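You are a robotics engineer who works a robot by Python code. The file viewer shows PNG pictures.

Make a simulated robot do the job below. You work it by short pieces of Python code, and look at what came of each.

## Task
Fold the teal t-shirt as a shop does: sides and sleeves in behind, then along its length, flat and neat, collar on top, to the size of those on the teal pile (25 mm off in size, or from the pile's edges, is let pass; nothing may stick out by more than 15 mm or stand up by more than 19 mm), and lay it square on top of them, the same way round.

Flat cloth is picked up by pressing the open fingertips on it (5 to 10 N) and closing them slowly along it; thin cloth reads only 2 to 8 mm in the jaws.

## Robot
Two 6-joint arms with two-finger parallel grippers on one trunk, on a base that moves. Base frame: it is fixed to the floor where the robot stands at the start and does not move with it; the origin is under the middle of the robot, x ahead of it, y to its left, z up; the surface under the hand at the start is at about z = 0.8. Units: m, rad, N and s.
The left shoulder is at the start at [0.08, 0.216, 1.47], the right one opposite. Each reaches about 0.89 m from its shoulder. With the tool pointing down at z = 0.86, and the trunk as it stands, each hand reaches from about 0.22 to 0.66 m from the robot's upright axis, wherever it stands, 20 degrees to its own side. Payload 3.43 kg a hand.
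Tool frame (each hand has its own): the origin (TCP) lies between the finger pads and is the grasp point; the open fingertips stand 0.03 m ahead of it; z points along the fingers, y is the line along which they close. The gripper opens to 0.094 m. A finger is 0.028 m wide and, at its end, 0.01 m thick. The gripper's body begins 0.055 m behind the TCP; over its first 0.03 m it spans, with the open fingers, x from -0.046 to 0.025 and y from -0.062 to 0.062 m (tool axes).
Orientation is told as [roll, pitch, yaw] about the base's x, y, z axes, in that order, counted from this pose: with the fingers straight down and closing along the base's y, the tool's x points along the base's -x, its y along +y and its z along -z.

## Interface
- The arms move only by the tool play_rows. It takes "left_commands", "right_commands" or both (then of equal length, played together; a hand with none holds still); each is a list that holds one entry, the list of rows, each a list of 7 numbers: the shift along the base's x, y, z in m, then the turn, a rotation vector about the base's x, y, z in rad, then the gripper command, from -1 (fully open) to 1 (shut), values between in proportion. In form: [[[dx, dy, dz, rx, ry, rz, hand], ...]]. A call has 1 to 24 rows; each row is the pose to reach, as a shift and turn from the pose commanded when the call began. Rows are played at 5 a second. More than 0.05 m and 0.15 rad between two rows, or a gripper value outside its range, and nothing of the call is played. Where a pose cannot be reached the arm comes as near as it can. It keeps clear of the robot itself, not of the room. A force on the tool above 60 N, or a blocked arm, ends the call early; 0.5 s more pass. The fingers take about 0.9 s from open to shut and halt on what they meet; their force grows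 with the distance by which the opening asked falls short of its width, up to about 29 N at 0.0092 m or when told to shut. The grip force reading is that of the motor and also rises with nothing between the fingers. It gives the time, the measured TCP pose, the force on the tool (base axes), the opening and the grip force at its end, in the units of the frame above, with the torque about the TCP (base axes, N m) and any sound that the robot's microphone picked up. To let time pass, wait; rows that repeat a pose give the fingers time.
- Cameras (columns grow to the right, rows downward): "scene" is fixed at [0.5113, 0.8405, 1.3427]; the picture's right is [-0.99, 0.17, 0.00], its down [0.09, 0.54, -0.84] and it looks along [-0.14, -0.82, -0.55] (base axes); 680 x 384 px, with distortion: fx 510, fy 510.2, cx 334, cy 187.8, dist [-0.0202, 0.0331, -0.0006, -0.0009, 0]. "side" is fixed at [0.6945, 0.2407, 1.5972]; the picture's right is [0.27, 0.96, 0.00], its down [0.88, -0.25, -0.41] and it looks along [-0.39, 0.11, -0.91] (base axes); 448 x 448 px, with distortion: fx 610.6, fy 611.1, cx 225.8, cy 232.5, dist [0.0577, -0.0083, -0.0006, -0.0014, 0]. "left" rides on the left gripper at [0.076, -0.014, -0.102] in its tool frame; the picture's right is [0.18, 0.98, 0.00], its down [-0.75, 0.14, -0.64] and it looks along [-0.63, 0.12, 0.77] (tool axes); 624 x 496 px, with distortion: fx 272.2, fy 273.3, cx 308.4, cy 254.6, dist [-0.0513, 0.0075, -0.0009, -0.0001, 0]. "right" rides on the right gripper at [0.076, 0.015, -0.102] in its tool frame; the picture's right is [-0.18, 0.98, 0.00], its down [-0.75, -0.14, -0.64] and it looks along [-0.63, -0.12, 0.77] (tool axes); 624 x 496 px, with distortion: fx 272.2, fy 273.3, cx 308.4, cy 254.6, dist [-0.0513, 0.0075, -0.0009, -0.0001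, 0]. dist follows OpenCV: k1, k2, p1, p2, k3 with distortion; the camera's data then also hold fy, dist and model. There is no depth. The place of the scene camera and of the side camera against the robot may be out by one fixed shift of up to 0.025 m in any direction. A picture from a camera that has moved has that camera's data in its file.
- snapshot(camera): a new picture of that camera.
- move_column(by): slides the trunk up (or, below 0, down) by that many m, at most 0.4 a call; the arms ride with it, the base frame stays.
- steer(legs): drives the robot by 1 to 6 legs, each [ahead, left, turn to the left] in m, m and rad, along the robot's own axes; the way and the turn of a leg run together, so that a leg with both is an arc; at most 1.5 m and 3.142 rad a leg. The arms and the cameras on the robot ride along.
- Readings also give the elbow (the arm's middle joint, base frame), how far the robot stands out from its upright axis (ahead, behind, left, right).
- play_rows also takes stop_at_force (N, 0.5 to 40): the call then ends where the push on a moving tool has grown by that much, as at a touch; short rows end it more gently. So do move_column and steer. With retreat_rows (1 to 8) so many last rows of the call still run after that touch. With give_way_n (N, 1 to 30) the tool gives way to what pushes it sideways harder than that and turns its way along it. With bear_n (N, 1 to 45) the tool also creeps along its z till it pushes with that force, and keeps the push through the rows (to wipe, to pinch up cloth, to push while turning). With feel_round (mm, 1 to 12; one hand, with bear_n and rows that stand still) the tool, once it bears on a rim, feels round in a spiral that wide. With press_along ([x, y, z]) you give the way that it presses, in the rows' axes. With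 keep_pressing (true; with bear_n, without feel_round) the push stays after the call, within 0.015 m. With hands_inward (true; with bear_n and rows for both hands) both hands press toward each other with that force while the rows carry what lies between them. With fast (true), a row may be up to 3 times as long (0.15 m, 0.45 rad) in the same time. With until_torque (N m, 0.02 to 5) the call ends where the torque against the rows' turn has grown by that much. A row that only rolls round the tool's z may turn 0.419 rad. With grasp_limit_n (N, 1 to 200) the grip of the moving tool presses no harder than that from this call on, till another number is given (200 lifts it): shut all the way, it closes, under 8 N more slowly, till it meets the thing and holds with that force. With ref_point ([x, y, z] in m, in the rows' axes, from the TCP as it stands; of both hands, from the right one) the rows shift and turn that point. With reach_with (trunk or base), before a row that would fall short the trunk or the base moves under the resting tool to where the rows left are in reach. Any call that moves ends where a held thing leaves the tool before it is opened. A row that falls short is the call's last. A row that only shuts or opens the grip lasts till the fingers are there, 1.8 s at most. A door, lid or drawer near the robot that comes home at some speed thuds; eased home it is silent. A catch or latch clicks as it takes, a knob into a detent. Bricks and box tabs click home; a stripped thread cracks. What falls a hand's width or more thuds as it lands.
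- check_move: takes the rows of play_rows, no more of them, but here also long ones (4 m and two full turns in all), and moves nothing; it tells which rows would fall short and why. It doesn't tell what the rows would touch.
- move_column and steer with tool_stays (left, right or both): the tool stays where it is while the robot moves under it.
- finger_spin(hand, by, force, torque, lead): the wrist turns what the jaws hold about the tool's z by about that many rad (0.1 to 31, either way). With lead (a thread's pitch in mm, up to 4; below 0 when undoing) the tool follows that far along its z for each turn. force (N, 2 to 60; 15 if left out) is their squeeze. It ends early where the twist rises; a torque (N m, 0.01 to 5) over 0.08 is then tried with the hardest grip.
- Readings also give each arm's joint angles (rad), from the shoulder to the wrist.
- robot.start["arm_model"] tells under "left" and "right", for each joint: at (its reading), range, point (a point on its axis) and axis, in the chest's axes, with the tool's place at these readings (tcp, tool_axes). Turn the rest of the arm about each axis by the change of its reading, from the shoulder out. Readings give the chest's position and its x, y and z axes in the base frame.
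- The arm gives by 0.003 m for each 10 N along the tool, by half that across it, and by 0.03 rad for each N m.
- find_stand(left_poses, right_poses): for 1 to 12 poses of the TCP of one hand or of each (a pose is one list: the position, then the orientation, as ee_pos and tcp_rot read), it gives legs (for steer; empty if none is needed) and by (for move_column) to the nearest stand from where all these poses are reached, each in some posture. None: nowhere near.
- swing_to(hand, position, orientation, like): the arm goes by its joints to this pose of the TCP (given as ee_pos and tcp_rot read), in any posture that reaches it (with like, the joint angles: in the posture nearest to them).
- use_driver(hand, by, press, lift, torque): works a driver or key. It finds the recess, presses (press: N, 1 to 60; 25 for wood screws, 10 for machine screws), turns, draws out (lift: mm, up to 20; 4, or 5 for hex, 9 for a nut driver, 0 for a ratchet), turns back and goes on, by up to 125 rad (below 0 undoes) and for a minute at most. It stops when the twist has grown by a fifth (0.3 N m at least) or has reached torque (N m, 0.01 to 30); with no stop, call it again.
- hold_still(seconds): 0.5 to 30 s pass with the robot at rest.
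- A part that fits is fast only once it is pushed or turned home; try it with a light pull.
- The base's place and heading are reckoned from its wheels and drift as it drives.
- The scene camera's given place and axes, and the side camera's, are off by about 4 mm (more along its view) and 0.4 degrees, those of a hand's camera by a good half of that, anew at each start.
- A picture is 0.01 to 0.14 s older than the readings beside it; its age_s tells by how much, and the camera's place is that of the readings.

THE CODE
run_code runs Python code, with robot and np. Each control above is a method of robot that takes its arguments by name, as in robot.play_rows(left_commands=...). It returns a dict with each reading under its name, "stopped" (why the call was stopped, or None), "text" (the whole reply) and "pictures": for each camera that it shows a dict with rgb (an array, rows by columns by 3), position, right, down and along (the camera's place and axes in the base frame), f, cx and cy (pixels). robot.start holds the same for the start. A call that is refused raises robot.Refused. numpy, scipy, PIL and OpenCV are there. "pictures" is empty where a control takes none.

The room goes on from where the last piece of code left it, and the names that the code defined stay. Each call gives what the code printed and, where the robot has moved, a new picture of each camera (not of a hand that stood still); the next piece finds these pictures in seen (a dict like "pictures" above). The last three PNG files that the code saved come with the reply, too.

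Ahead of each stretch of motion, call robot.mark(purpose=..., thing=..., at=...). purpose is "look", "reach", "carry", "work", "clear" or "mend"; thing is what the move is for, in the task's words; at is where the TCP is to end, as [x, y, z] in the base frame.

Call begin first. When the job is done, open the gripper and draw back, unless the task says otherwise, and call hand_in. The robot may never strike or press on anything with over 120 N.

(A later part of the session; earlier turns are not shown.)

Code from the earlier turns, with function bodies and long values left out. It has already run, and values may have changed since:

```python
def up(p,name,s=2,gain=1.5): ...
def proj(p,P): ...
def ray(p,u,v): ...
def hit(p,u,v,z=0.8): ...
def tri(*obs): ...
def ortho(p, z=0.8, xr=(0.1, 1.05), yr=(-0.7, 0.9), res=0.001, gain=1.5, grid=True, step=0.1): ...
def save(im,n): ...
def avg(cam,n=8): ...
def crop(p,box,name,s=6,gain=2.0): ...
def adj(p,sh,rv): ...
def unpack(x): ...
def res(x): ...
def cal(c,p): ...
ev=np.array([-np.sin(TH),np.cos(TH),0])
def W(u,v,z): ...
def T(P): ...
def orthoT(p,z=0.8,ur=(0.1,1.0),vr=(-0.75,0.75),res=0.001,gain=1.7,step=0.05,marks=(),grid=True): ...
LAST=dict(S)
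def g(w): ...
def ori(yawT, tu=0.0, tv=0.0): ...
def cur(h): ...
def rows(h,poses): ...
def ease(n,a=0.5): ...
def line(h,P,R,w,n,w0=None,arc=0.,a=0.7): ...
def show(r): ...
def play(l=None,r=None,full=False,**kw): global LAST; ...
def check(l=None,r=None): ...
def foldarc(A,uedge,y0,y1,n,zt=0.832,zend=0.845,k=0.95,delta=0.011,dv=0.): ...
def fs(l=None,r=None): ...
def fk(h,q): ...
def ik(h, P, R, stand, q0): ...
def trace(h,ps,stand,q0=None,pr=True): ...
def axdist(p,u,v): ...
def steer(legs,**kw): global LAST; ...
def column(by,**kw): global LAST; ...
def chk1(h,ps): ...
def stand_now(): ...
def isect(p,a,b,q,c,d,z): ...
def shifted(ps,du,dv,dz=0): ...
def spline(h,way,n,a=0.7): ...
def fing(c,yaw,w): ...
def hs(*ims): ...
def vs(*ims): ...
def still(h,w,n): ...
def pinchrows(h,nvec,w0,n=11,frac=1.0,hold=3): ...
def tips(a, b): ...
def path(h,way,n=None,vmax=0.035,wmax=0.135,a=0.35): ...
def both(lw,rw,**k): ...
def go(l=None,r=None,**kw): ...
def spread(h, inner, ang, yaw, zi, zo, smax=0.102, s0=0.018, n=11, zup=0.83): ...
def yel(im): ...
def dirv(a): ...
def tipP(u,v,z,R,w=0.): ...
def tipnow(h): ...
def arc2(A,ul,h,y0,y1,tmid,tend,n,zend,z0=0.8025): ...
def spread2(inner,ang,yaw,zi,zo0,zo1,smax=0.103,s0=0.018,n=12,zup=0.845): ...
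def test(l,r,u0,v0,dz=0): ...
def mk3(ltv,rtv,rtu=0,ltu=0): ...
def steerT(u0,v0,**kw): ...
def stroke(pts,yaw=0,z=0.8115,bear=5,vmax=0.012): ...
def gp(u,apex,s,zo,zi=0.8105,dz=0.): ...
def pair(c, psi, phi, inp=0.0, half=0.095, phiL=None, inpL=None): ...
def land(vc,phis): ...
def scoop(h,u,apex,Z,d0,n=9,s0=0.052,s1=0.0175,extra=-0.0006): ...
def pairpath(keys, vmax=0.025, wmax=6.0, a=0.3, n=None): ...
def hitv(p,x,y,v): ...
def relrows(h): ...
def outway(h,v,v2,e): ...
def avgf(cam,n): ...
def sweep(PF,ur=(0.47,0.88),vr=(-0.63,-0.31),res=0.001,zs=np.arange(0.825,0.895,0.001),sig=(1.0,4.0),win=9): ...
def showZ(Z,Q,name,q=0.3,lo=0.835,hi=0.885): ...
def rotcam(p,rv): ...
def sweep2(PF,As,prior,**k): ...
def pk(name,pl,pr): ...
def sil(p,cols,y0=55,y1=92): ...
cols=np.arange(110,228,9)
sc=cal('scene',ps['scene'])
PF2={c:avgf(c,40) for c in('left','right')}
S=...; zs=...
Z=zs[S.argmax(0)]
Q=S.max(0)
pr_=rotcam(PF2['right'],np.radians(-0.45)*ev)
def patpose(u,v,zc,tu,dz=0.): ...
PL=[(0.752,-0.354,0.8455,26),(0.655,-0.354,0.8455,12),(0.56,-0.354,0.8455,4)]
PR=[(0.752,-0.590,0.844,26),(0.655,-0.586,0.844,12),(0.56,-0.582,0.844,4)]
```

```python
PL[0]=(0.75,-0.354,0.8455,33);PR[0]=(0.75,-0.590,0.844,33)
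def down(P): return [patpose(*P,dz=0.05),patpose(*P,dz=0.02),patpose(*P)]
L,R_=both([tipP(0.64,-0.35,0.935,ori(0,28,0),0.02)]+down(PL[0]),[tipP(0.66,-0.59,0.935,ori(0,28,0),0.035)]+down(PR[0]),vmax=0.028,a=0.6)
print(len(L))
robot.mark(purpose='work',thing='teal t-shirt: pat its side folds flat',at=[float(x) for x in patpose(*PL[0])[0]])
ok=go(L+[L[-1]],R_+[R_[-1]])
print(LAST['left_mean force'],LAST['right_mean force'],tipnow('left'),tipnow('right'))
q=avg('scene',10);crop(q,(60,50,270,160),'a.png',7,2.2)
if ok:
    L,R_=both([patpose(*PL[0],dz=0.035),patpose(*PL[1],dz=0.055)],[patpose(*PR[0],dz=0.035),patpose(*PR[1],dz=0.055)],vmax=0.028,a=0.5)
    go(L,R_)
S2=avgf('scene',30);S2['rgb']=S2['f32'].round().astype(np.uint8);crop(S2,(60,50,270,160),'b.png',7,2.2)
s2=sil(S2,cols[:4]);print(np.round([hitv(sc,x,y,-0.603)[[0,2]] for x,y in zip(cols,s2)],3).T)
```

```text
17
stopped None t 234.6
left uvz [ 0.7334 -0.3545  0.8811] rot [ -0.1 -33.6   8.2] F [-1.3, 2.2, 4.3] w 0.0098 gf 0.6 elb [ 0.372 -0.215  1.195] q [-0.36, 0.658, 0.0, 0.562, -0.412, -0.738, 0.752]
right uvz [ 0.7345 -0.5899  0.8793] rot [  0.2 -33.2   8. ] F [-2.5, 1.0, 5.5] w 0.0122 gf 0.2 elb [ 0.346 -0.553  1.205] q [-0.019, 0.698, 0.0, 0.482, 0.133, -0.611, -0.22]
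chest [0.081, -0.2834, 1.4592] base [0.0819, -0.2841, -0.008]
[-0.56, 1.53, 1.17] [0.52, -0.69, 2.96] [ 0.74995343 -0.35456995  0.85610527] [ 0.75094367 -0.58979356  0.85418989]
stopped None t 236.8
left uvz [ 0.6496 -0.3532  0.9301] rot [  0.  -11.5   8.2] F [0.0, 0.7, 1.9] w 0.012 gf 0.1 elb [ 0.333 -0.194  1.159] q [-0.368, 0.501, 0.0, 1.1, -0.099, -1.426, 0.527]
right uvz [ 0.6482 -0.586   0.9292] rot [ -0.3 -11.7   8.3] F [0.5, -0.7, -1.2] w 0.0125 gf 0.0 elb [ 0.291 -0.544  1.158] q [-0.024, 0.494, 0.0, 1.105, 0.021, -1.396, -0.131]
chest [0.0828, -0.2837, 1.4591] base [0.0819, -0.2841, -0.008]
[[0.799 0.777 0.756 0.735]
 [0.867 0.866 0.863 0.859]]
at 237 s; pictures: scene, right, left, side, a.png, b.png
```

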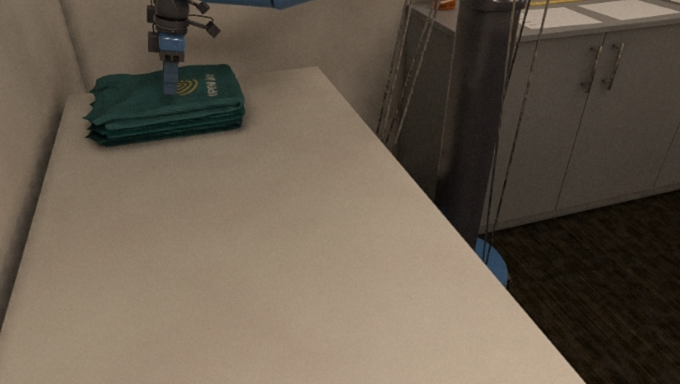

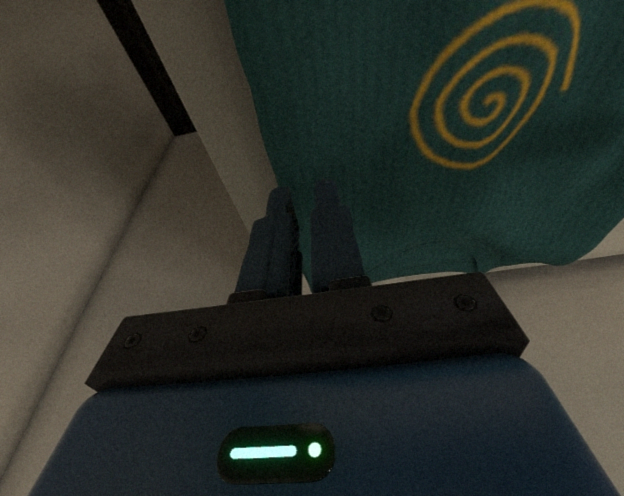

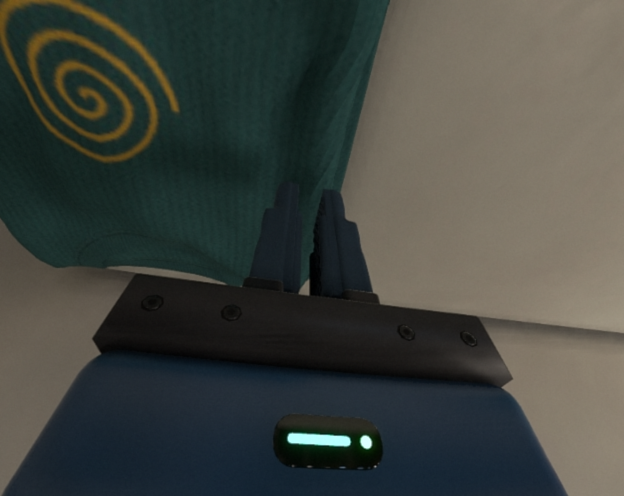

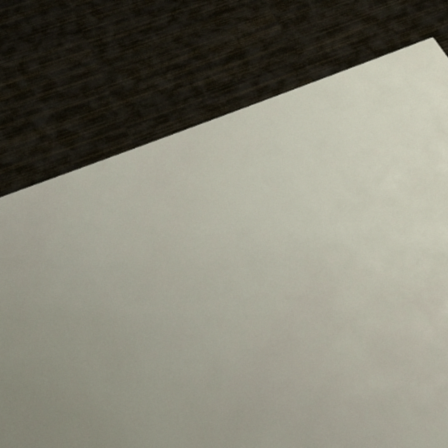

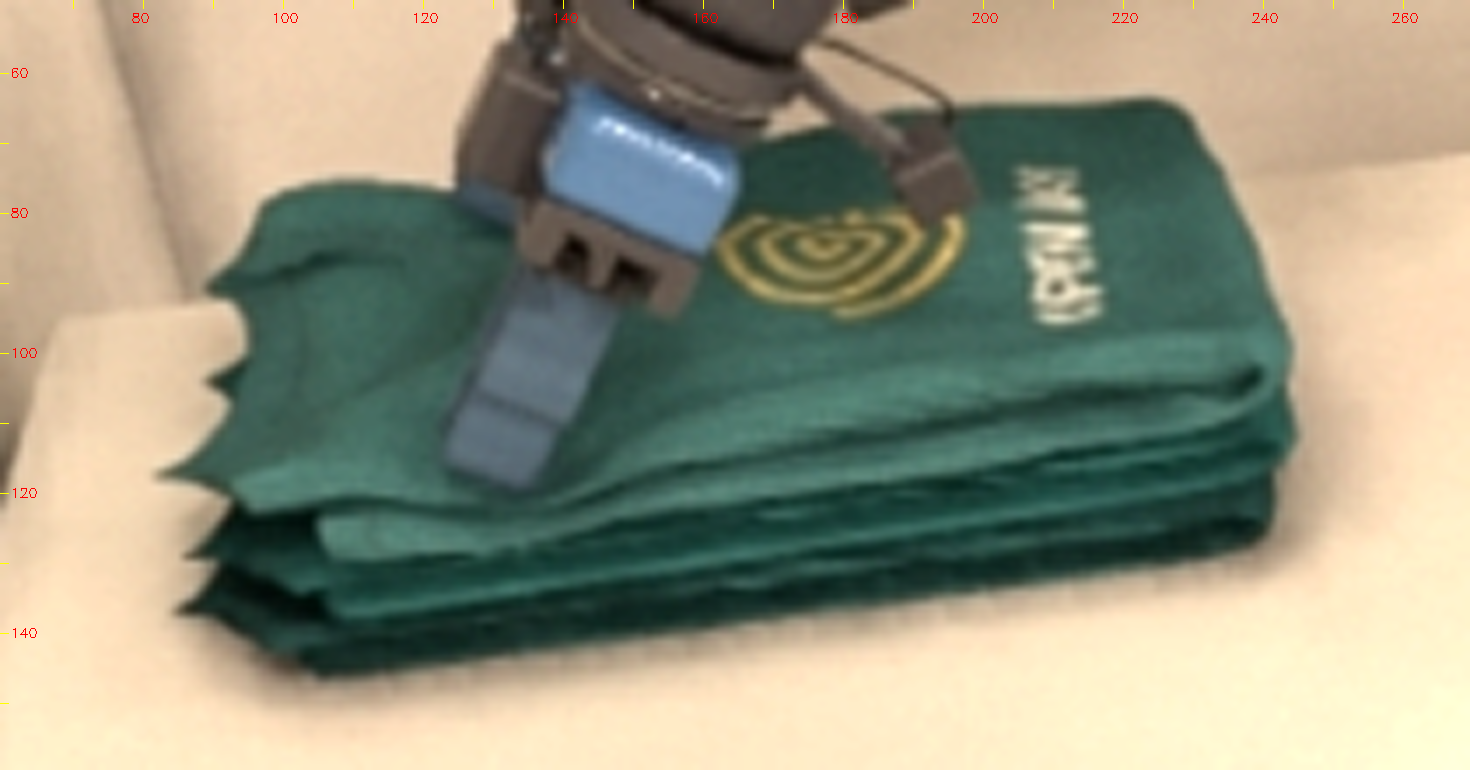

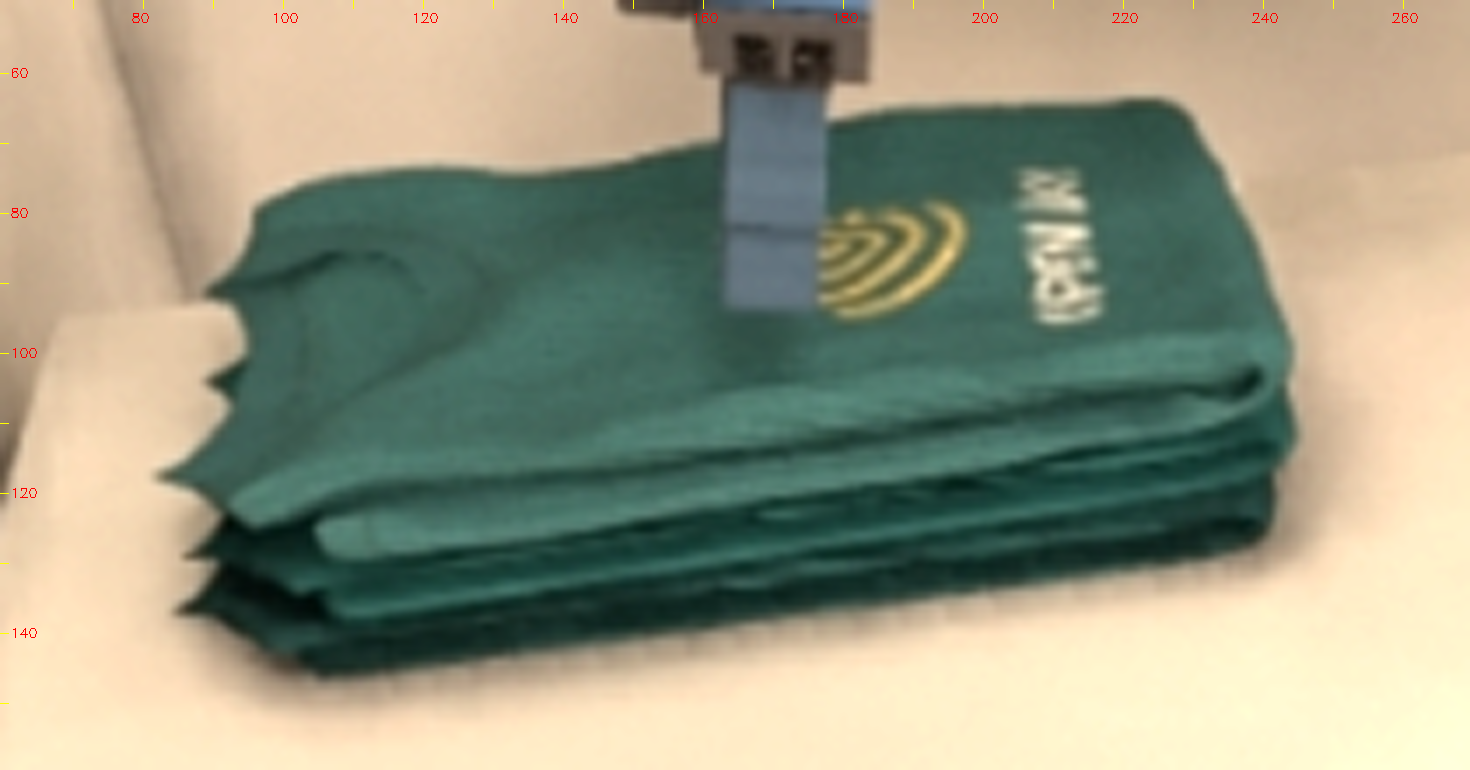

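```python
PL=[(0.675,-0.353,0.8455,16),(0.612,-0.353,0.8455,6),(0.548,-0.353,0.8455,2)]
PR=[(0.675,-0.587,0.844,17),(0.612,-0.584,0.844,6),(0.548,-0.582,0.844,2)]
def hops(P):
    out=[]
    for i,p in enumerate(P):
        if i==0: out+=[patpose(p[0]-0.008,p[1],p[2],p[3]-2,0.044),patpose(*p,0.028)]
        else:
            q=P[i-1];m=lambda f:tuple(np.array(q)*(1-f)+np.array(p)*f)
            out+=[patpose(*m(0.02),0.018),patpose(*m(0.28),0.036),patpose(*m(0.72),0.038),patpose(*m(0.98),0.026)]
        out+=[patpose(*p,0.010),patpose(*p),patpose(*p)]
    return out
L,R_=hops(PL),hops(PR);print(len(L))
robot.mark(purpose='work',thing='teal t-shirt: pat its side folds flat',at=[float(x) for x in L[-1][0]])
ok=go(L,R_)
if ok:
    lw=[patpose(*PL[-1],0.04),tipP(0.465,-0.33,0.99,ori(0,25,0),0.04)];rw=[patpose(*PR[-1],0.04),tipP(0.465,-0.60,0.99,ori(0,25,0),0.04)]
    robot.mark(purpose='clear',thing='teal t-shirt',at=[float(x) for x in lw[-1][0]])
    L,R_=both(lw,rw,vmax=0.03);go(L,R_)
PF3={c:avgf(c,40) for c in('left','right')};S3=avgf('scene',40)
for p in list(PF3.values())+[S3]:p['rgb']=p['f32'].round().astype(np.uint8)
crop(S3,(60,50,270,160),'a.png',7,2.2)
s3=sil(S3,cols);print(np.round([hitv(sc,x,y,-0.603)[[0,2]] for x,y in zip(cols,s3)],3).T)
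save(hs(orthoT(PF3['left'],0.857,(0.47,0.88),(-0.63,-0.31),0.0005,2.2,0.04),orthoT(PF3['right'],0.857,(0.47,0.88),(-0.63,-0.31),0.0005,2.9,0.04)),'b.png')
us,vs_,zs,S=sweep2(PF3,np.arange(-0.7,0.21,0.1),lambda u:np.interp(u,[0.5,0.545,0.615,0.685,0.76,0.85],[-0.62,-0.55,-0.4,-0.25,-0.12,0]),win=6,zs=np.arange(0.838,0.882,0.001),sig=(0.8,3.0))
Z=zs[S.argmax(0)];Q=S.max(0);save(showZ(Z,Q,'',q=0.42),'c.png')
```

```text
19
stopped None t 241.0
left uvz [ 0.5471 -0.3539  0.8783] rot [ 0.3 -2.3  8.1] F [-0.3, -0.1, 8.8] w 0.012 gf 0.1 elb [ 0.278 -0.176  1.128] q [-0.445, 0.325, 0.0, 1.22, -0.026, -1.517, 0.6]
right uvz [ 0.5476 -0.5824  0.8773] rot [ 0.3 -2.2  8.3] F [-0.7, 0.1, 6.6] w 0.0122 gf 0.0 elb [ 0.227 -0.538  1.123] q [-0.009, 0.293, 0.0, 1.264, 0.01, -1.52, -0.147]
chest [0.0818, -0.2834, 1.4593] base [0.0819, -0.2841, -0.008]
stopped None t 243.2
left uvz [ 0.4525 -0.3293  1.0151] rot [ -0.5 -24.7   8.2] F [-2.0, 0.8, 1.4] w 0.0401 gf 0.1 elb [ 0.164 -0.103  1.095] q [-0.684, -0.058, 0.0, 2.084, -0.312, -1.714, 0.742]
right uvz [ 0.4524 -0.5995  1.0144] rot [ -0.1 -24.9   7.8] F [0.3, 0.1, 0.0] w 0.0403 gf 0.0 elb [ 0.076 -0.514  1.095] q [0.129, -0.136, 0.0, 2.159, 0.113, -1.602, -0.248]
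chest [0.0835, -0.2837, 1.4591] base [0.0819, -0.2841, -0.008]
[[0.799 0.777 0.756 0.735 0.712 0.69  0.667 0.644 0.621 0.597 0.574 0.55
  0.526 0.502]
 [0.866 0.866 0.863 0.861 0.859 0.86  0.86  0.86  0.86  0.864 0.861 0.859
  0.86  0.857]]
at 243 s; pictures: scene, right, left, side, a.png, b.png, c.png
```

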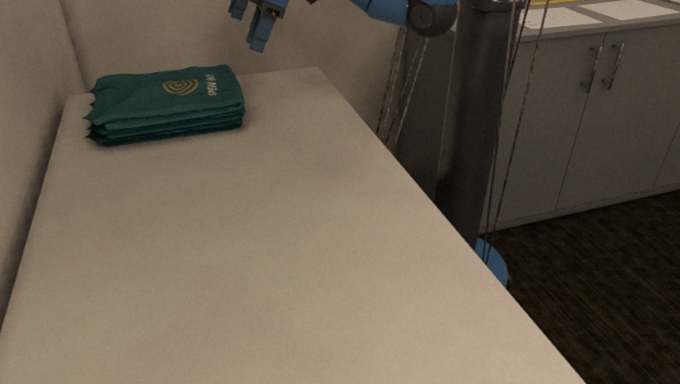

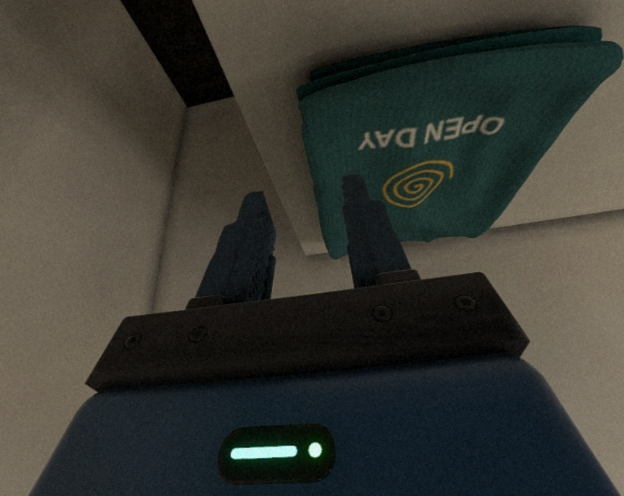

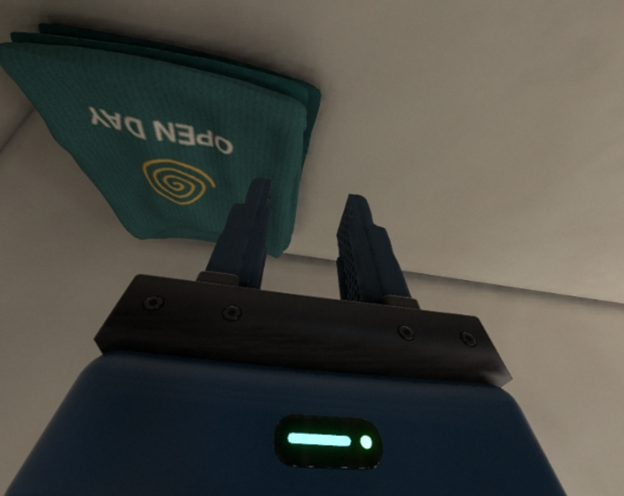

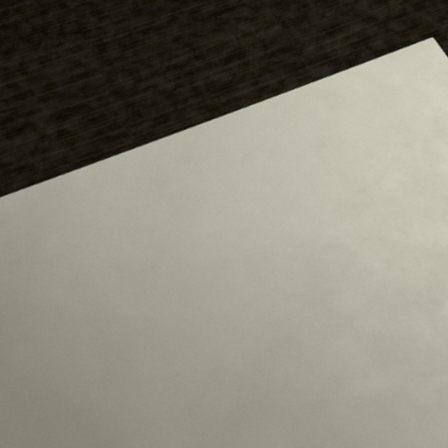

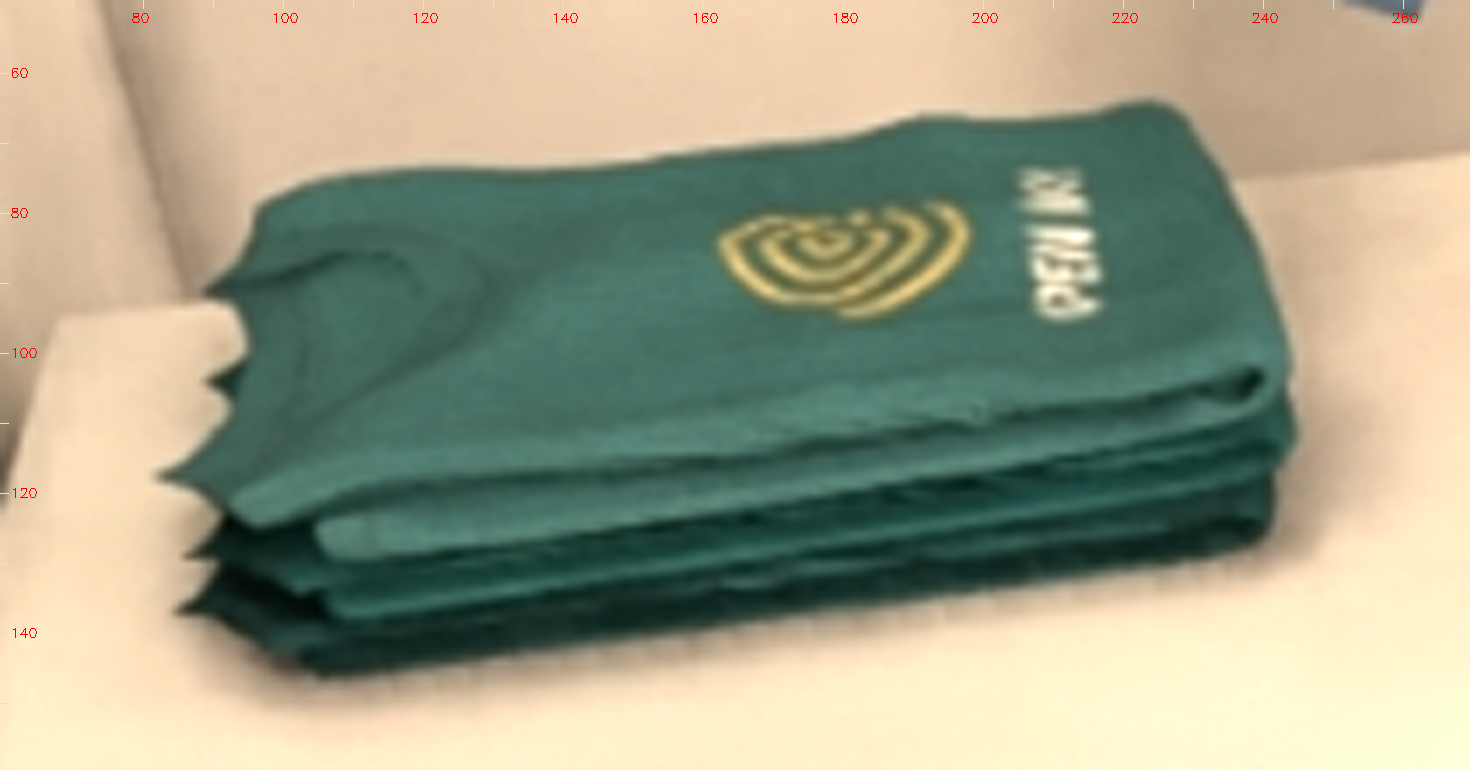

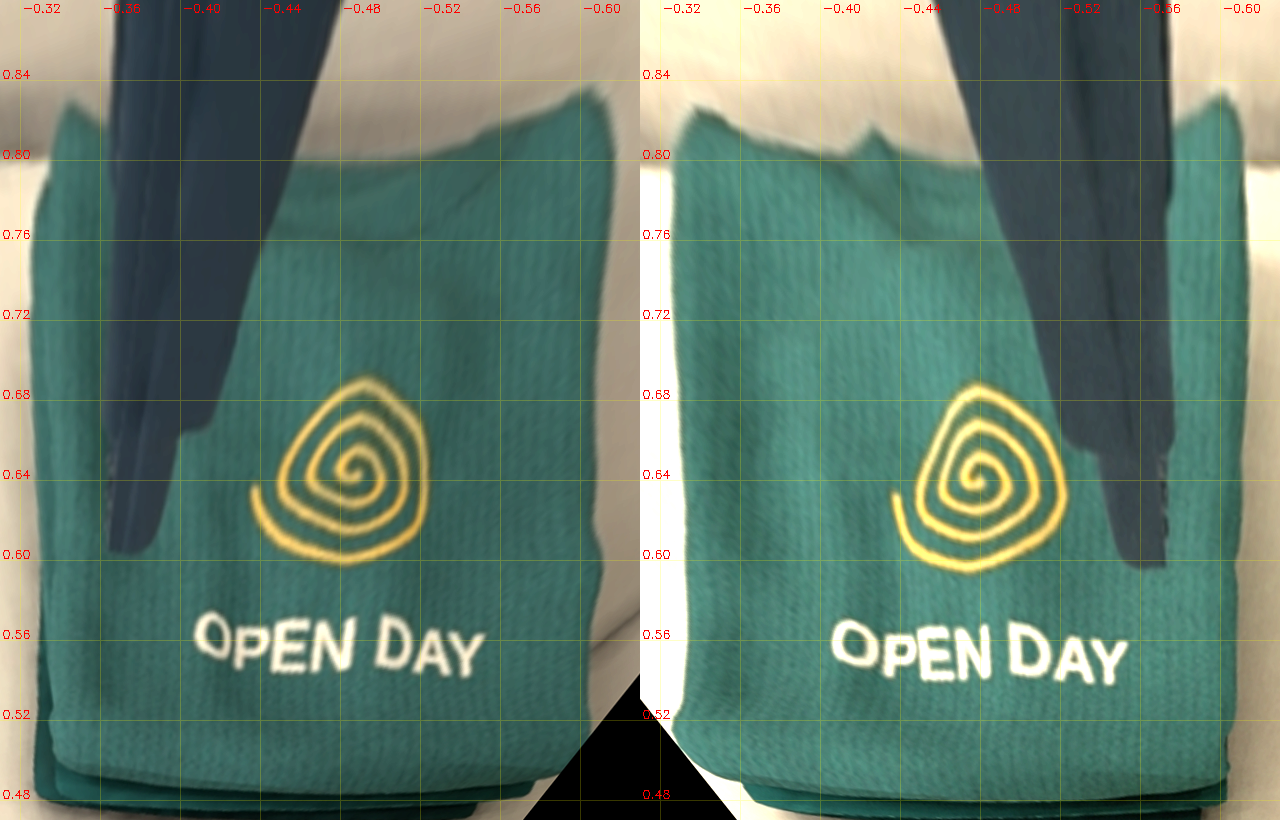

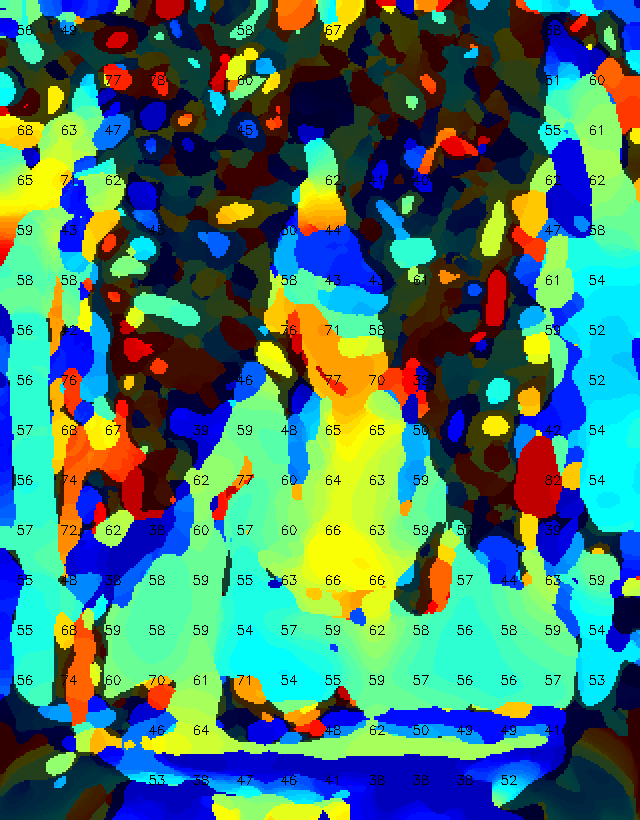

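```python
pl_=PF3['left'];pr_=rotcam(PF3['right'],np.radians(-0.45)*ev)
def greenedge(p,rows_,x0,x1,side):
    im=p['f32'];m=(im[...,1]-im[...,0])/(im.sum(2)+1)>0.04;m&=im[...,1]>im[...,2]*0.98
    out=[]
    for y in rows_:
        xs=np.where(m[y,x0:x1])[0];out.append((x0+(xs.max()+.5 if side>0 else xs.min()-.5),y))
    return out
print('left ridge (u,z):',[tuple(np.round(hitv(pr_,*px,-0.343)[[0,2]],3).tolist()) for px in greenedge(pr_,range(70,235,18),470,624,1)])
print('left edge (u,v):',[tuple(np.round(T(hit(pl_,*px,0.843))[:2],3).tolist()) for px in greenedge(pl_,range(170,245,18),275,325,1)])
print('right edge (u,v):',[tuple(np.round(T(hit(pr_,*px,0.85))[:2],3).tolist()) for px in greenedge(pr_,range(110,255,20),295,340,-1)])
for nm,a,b in [('spiral top',(184,205),(407,207)),('spiral c',(176,185),(415,187)),('spiral end',(214,187),(451,178))]:
    X_,e=tri((pl_,*a),(pr_,*b));print(nm,np.round(T(X_),3),np.round(e,4))
for nm,px,v in [('my tip L',(82,117.5),-0.41),('my tip R',(88,91),-0.56),('pile tip L',(86,129),-0.41),('pile tip R',(89,104),-0.56),('my shoulder L',(95,124.5),-0.347),('pile shoulder L',(103,134),-0.342),('my fold L',(244,101),-0.352),('pile fold L',(244.5,112),-0.347)]:
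    print(nm,np.round(hitv(sc,*px,v),3))
for nm,px,z in [('my fold mid',(160,60),0.847),('pile fold mid',(163,49),0.824)]: print(nm,np.round(T(hit(pl_,*px,z)),3))
crop(PF3['left'],(0,0,340,280),'a.png',4,2.3);crop(PF3['right'],(280,10,624,280),'b.png',4,3.0)
up(S3,'c.png',2,1.7)
```

```text
left ridge (u,z): [(0.509, 0.872), (0.527, 0.868), (0.546, 0.867), (0.567, 0.866), (0.59, 0.867), (0.617, 0.868), (0.646, 0.87), (0.681, 0.873), (0.723, 0.875), (0.785, 0.872)]
left edge (u,v): [(0.594, -0.329), (0.628, -0.329), (0.669, -0.326), (0.719, -0.325), (0.782, -0.325)]
right edge (u,v): [(0.507, -0.605), (0.53, -0.608), (0.556, -0.609), (0.588, -0.609), (0.626, -0.611), (0.673, -0.612), (0.731, -0.616), (0.811, -0.613)]
spiral top [ 0.684 -0.485  0.862] [0.0001 0.0001]
spiral c [ 0.636 -0.483  0.864] [0. 0.]
spiral end [ 0.636 -0.436  0.859] [0.0006 0.0006]
my tip L [ 0.857 -0.41   0.841]
my tip R [ 0.854 -0.56   0.845]
pile tip L [ 0.856 -0.41   0.812]
pile tip R [ 0.86  -0.56   0.811]
my shoulder L [ 0.824 -0.347  0.848]
pile shoulder L [ 0.813 -0.342  0.826]
my fold L [ 0.498 -0.352  0.855]
pile fold L [ 0.501 -0.347  0.83 ]
my fold mid [ 0.49  -0.464  0.847]
pile fold mid [ 0.494 -0.47   0.824]
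at 243 s; pictures: a.png, b.png, c.png
```

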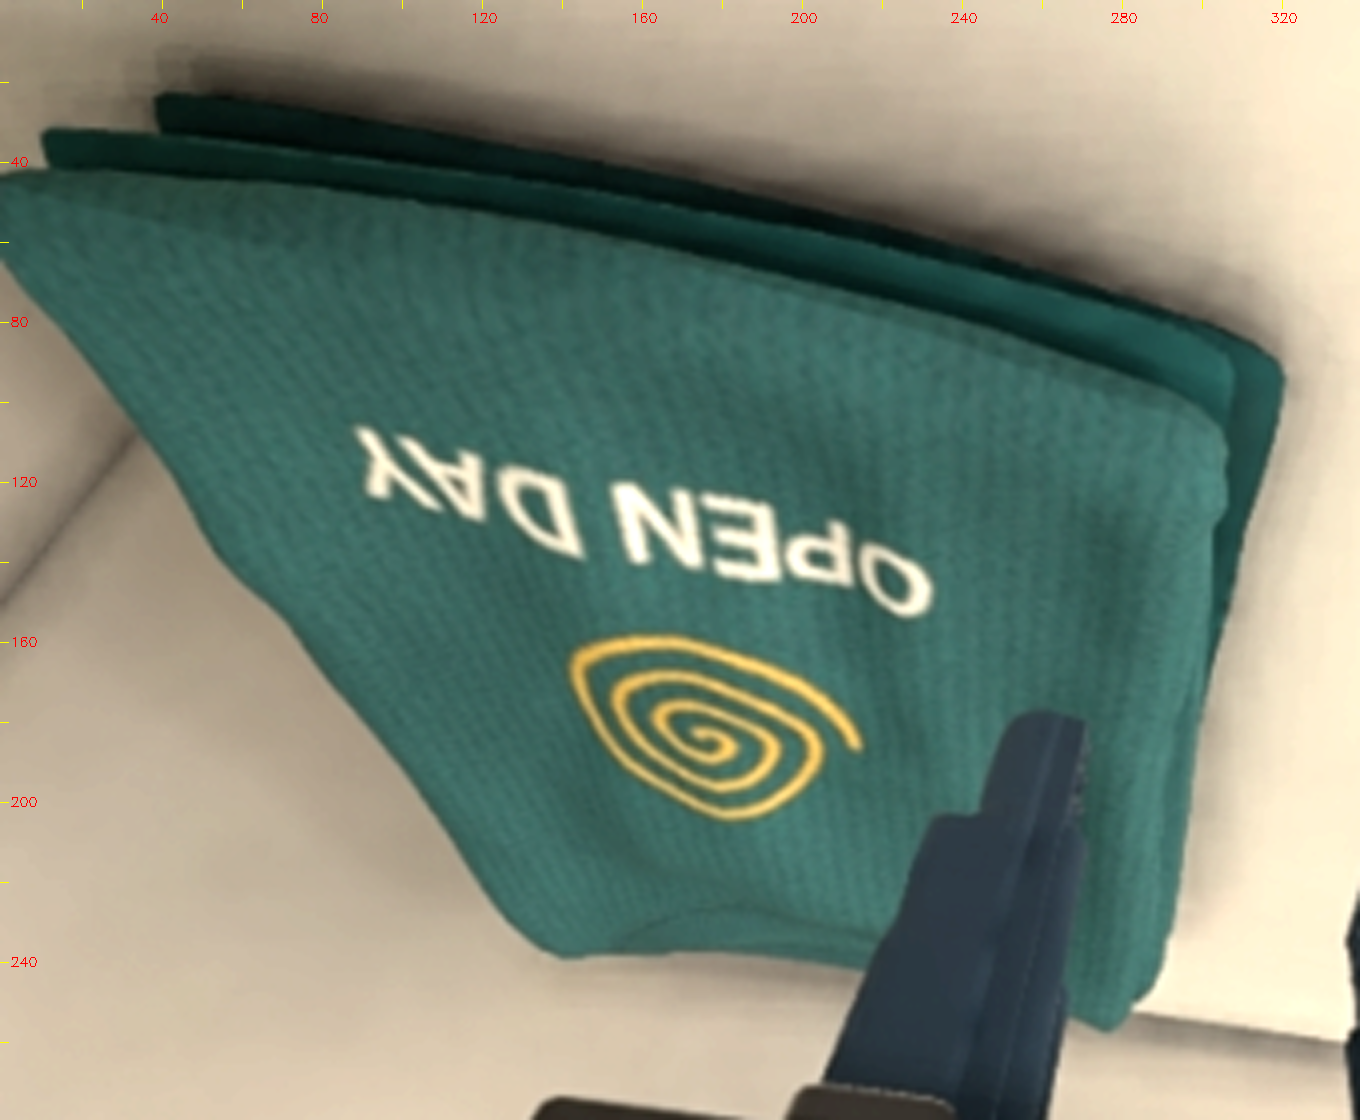

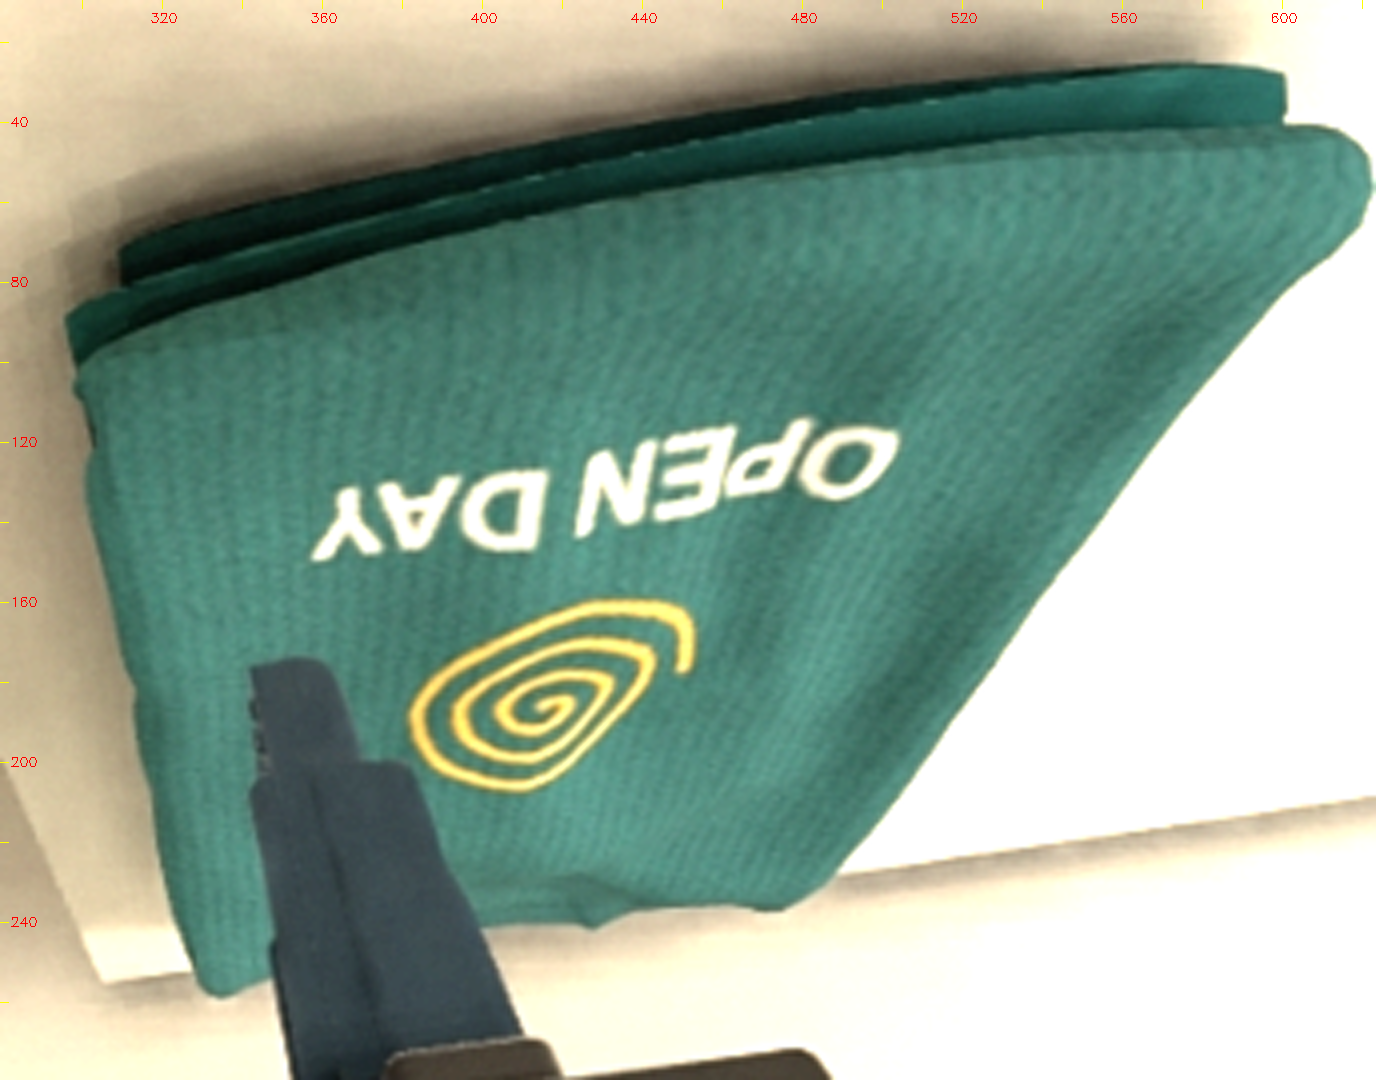

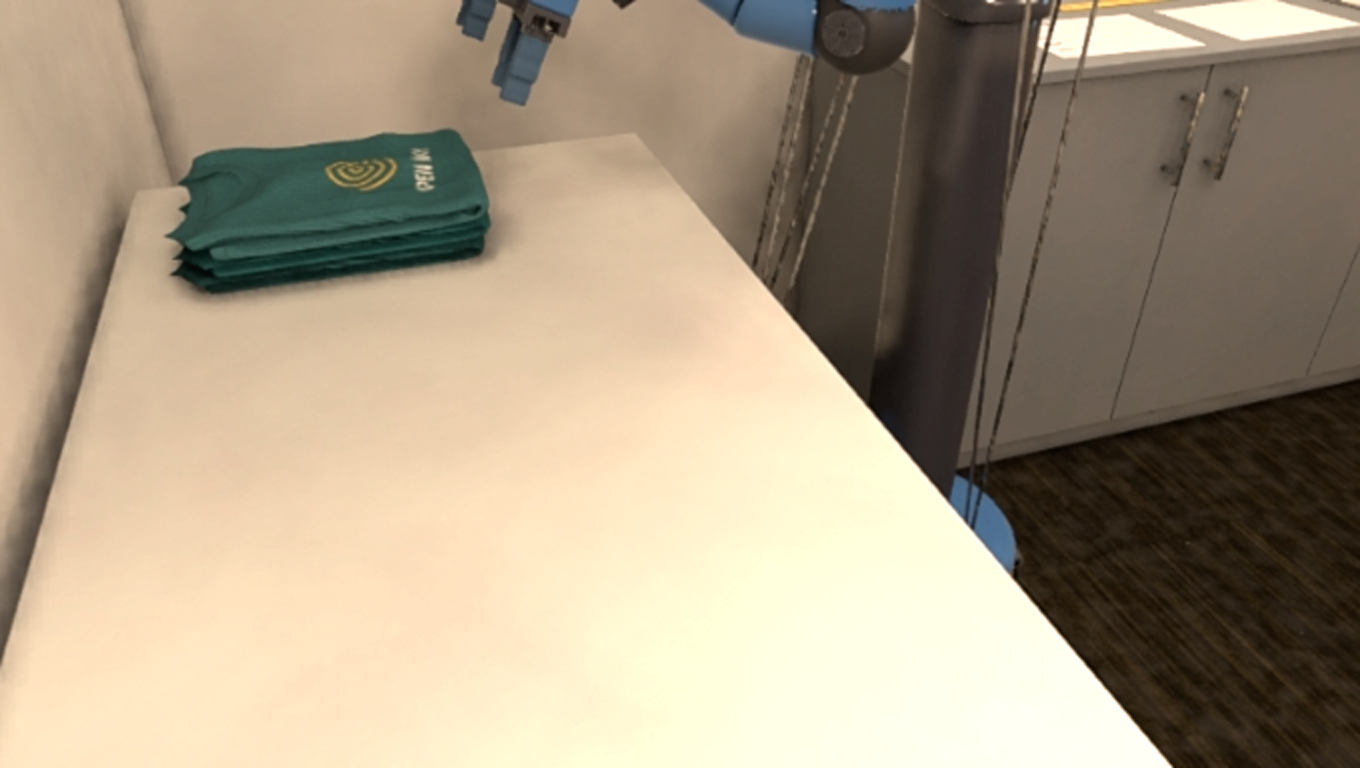

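Request:
hand_in()

```text
Handed in.
```

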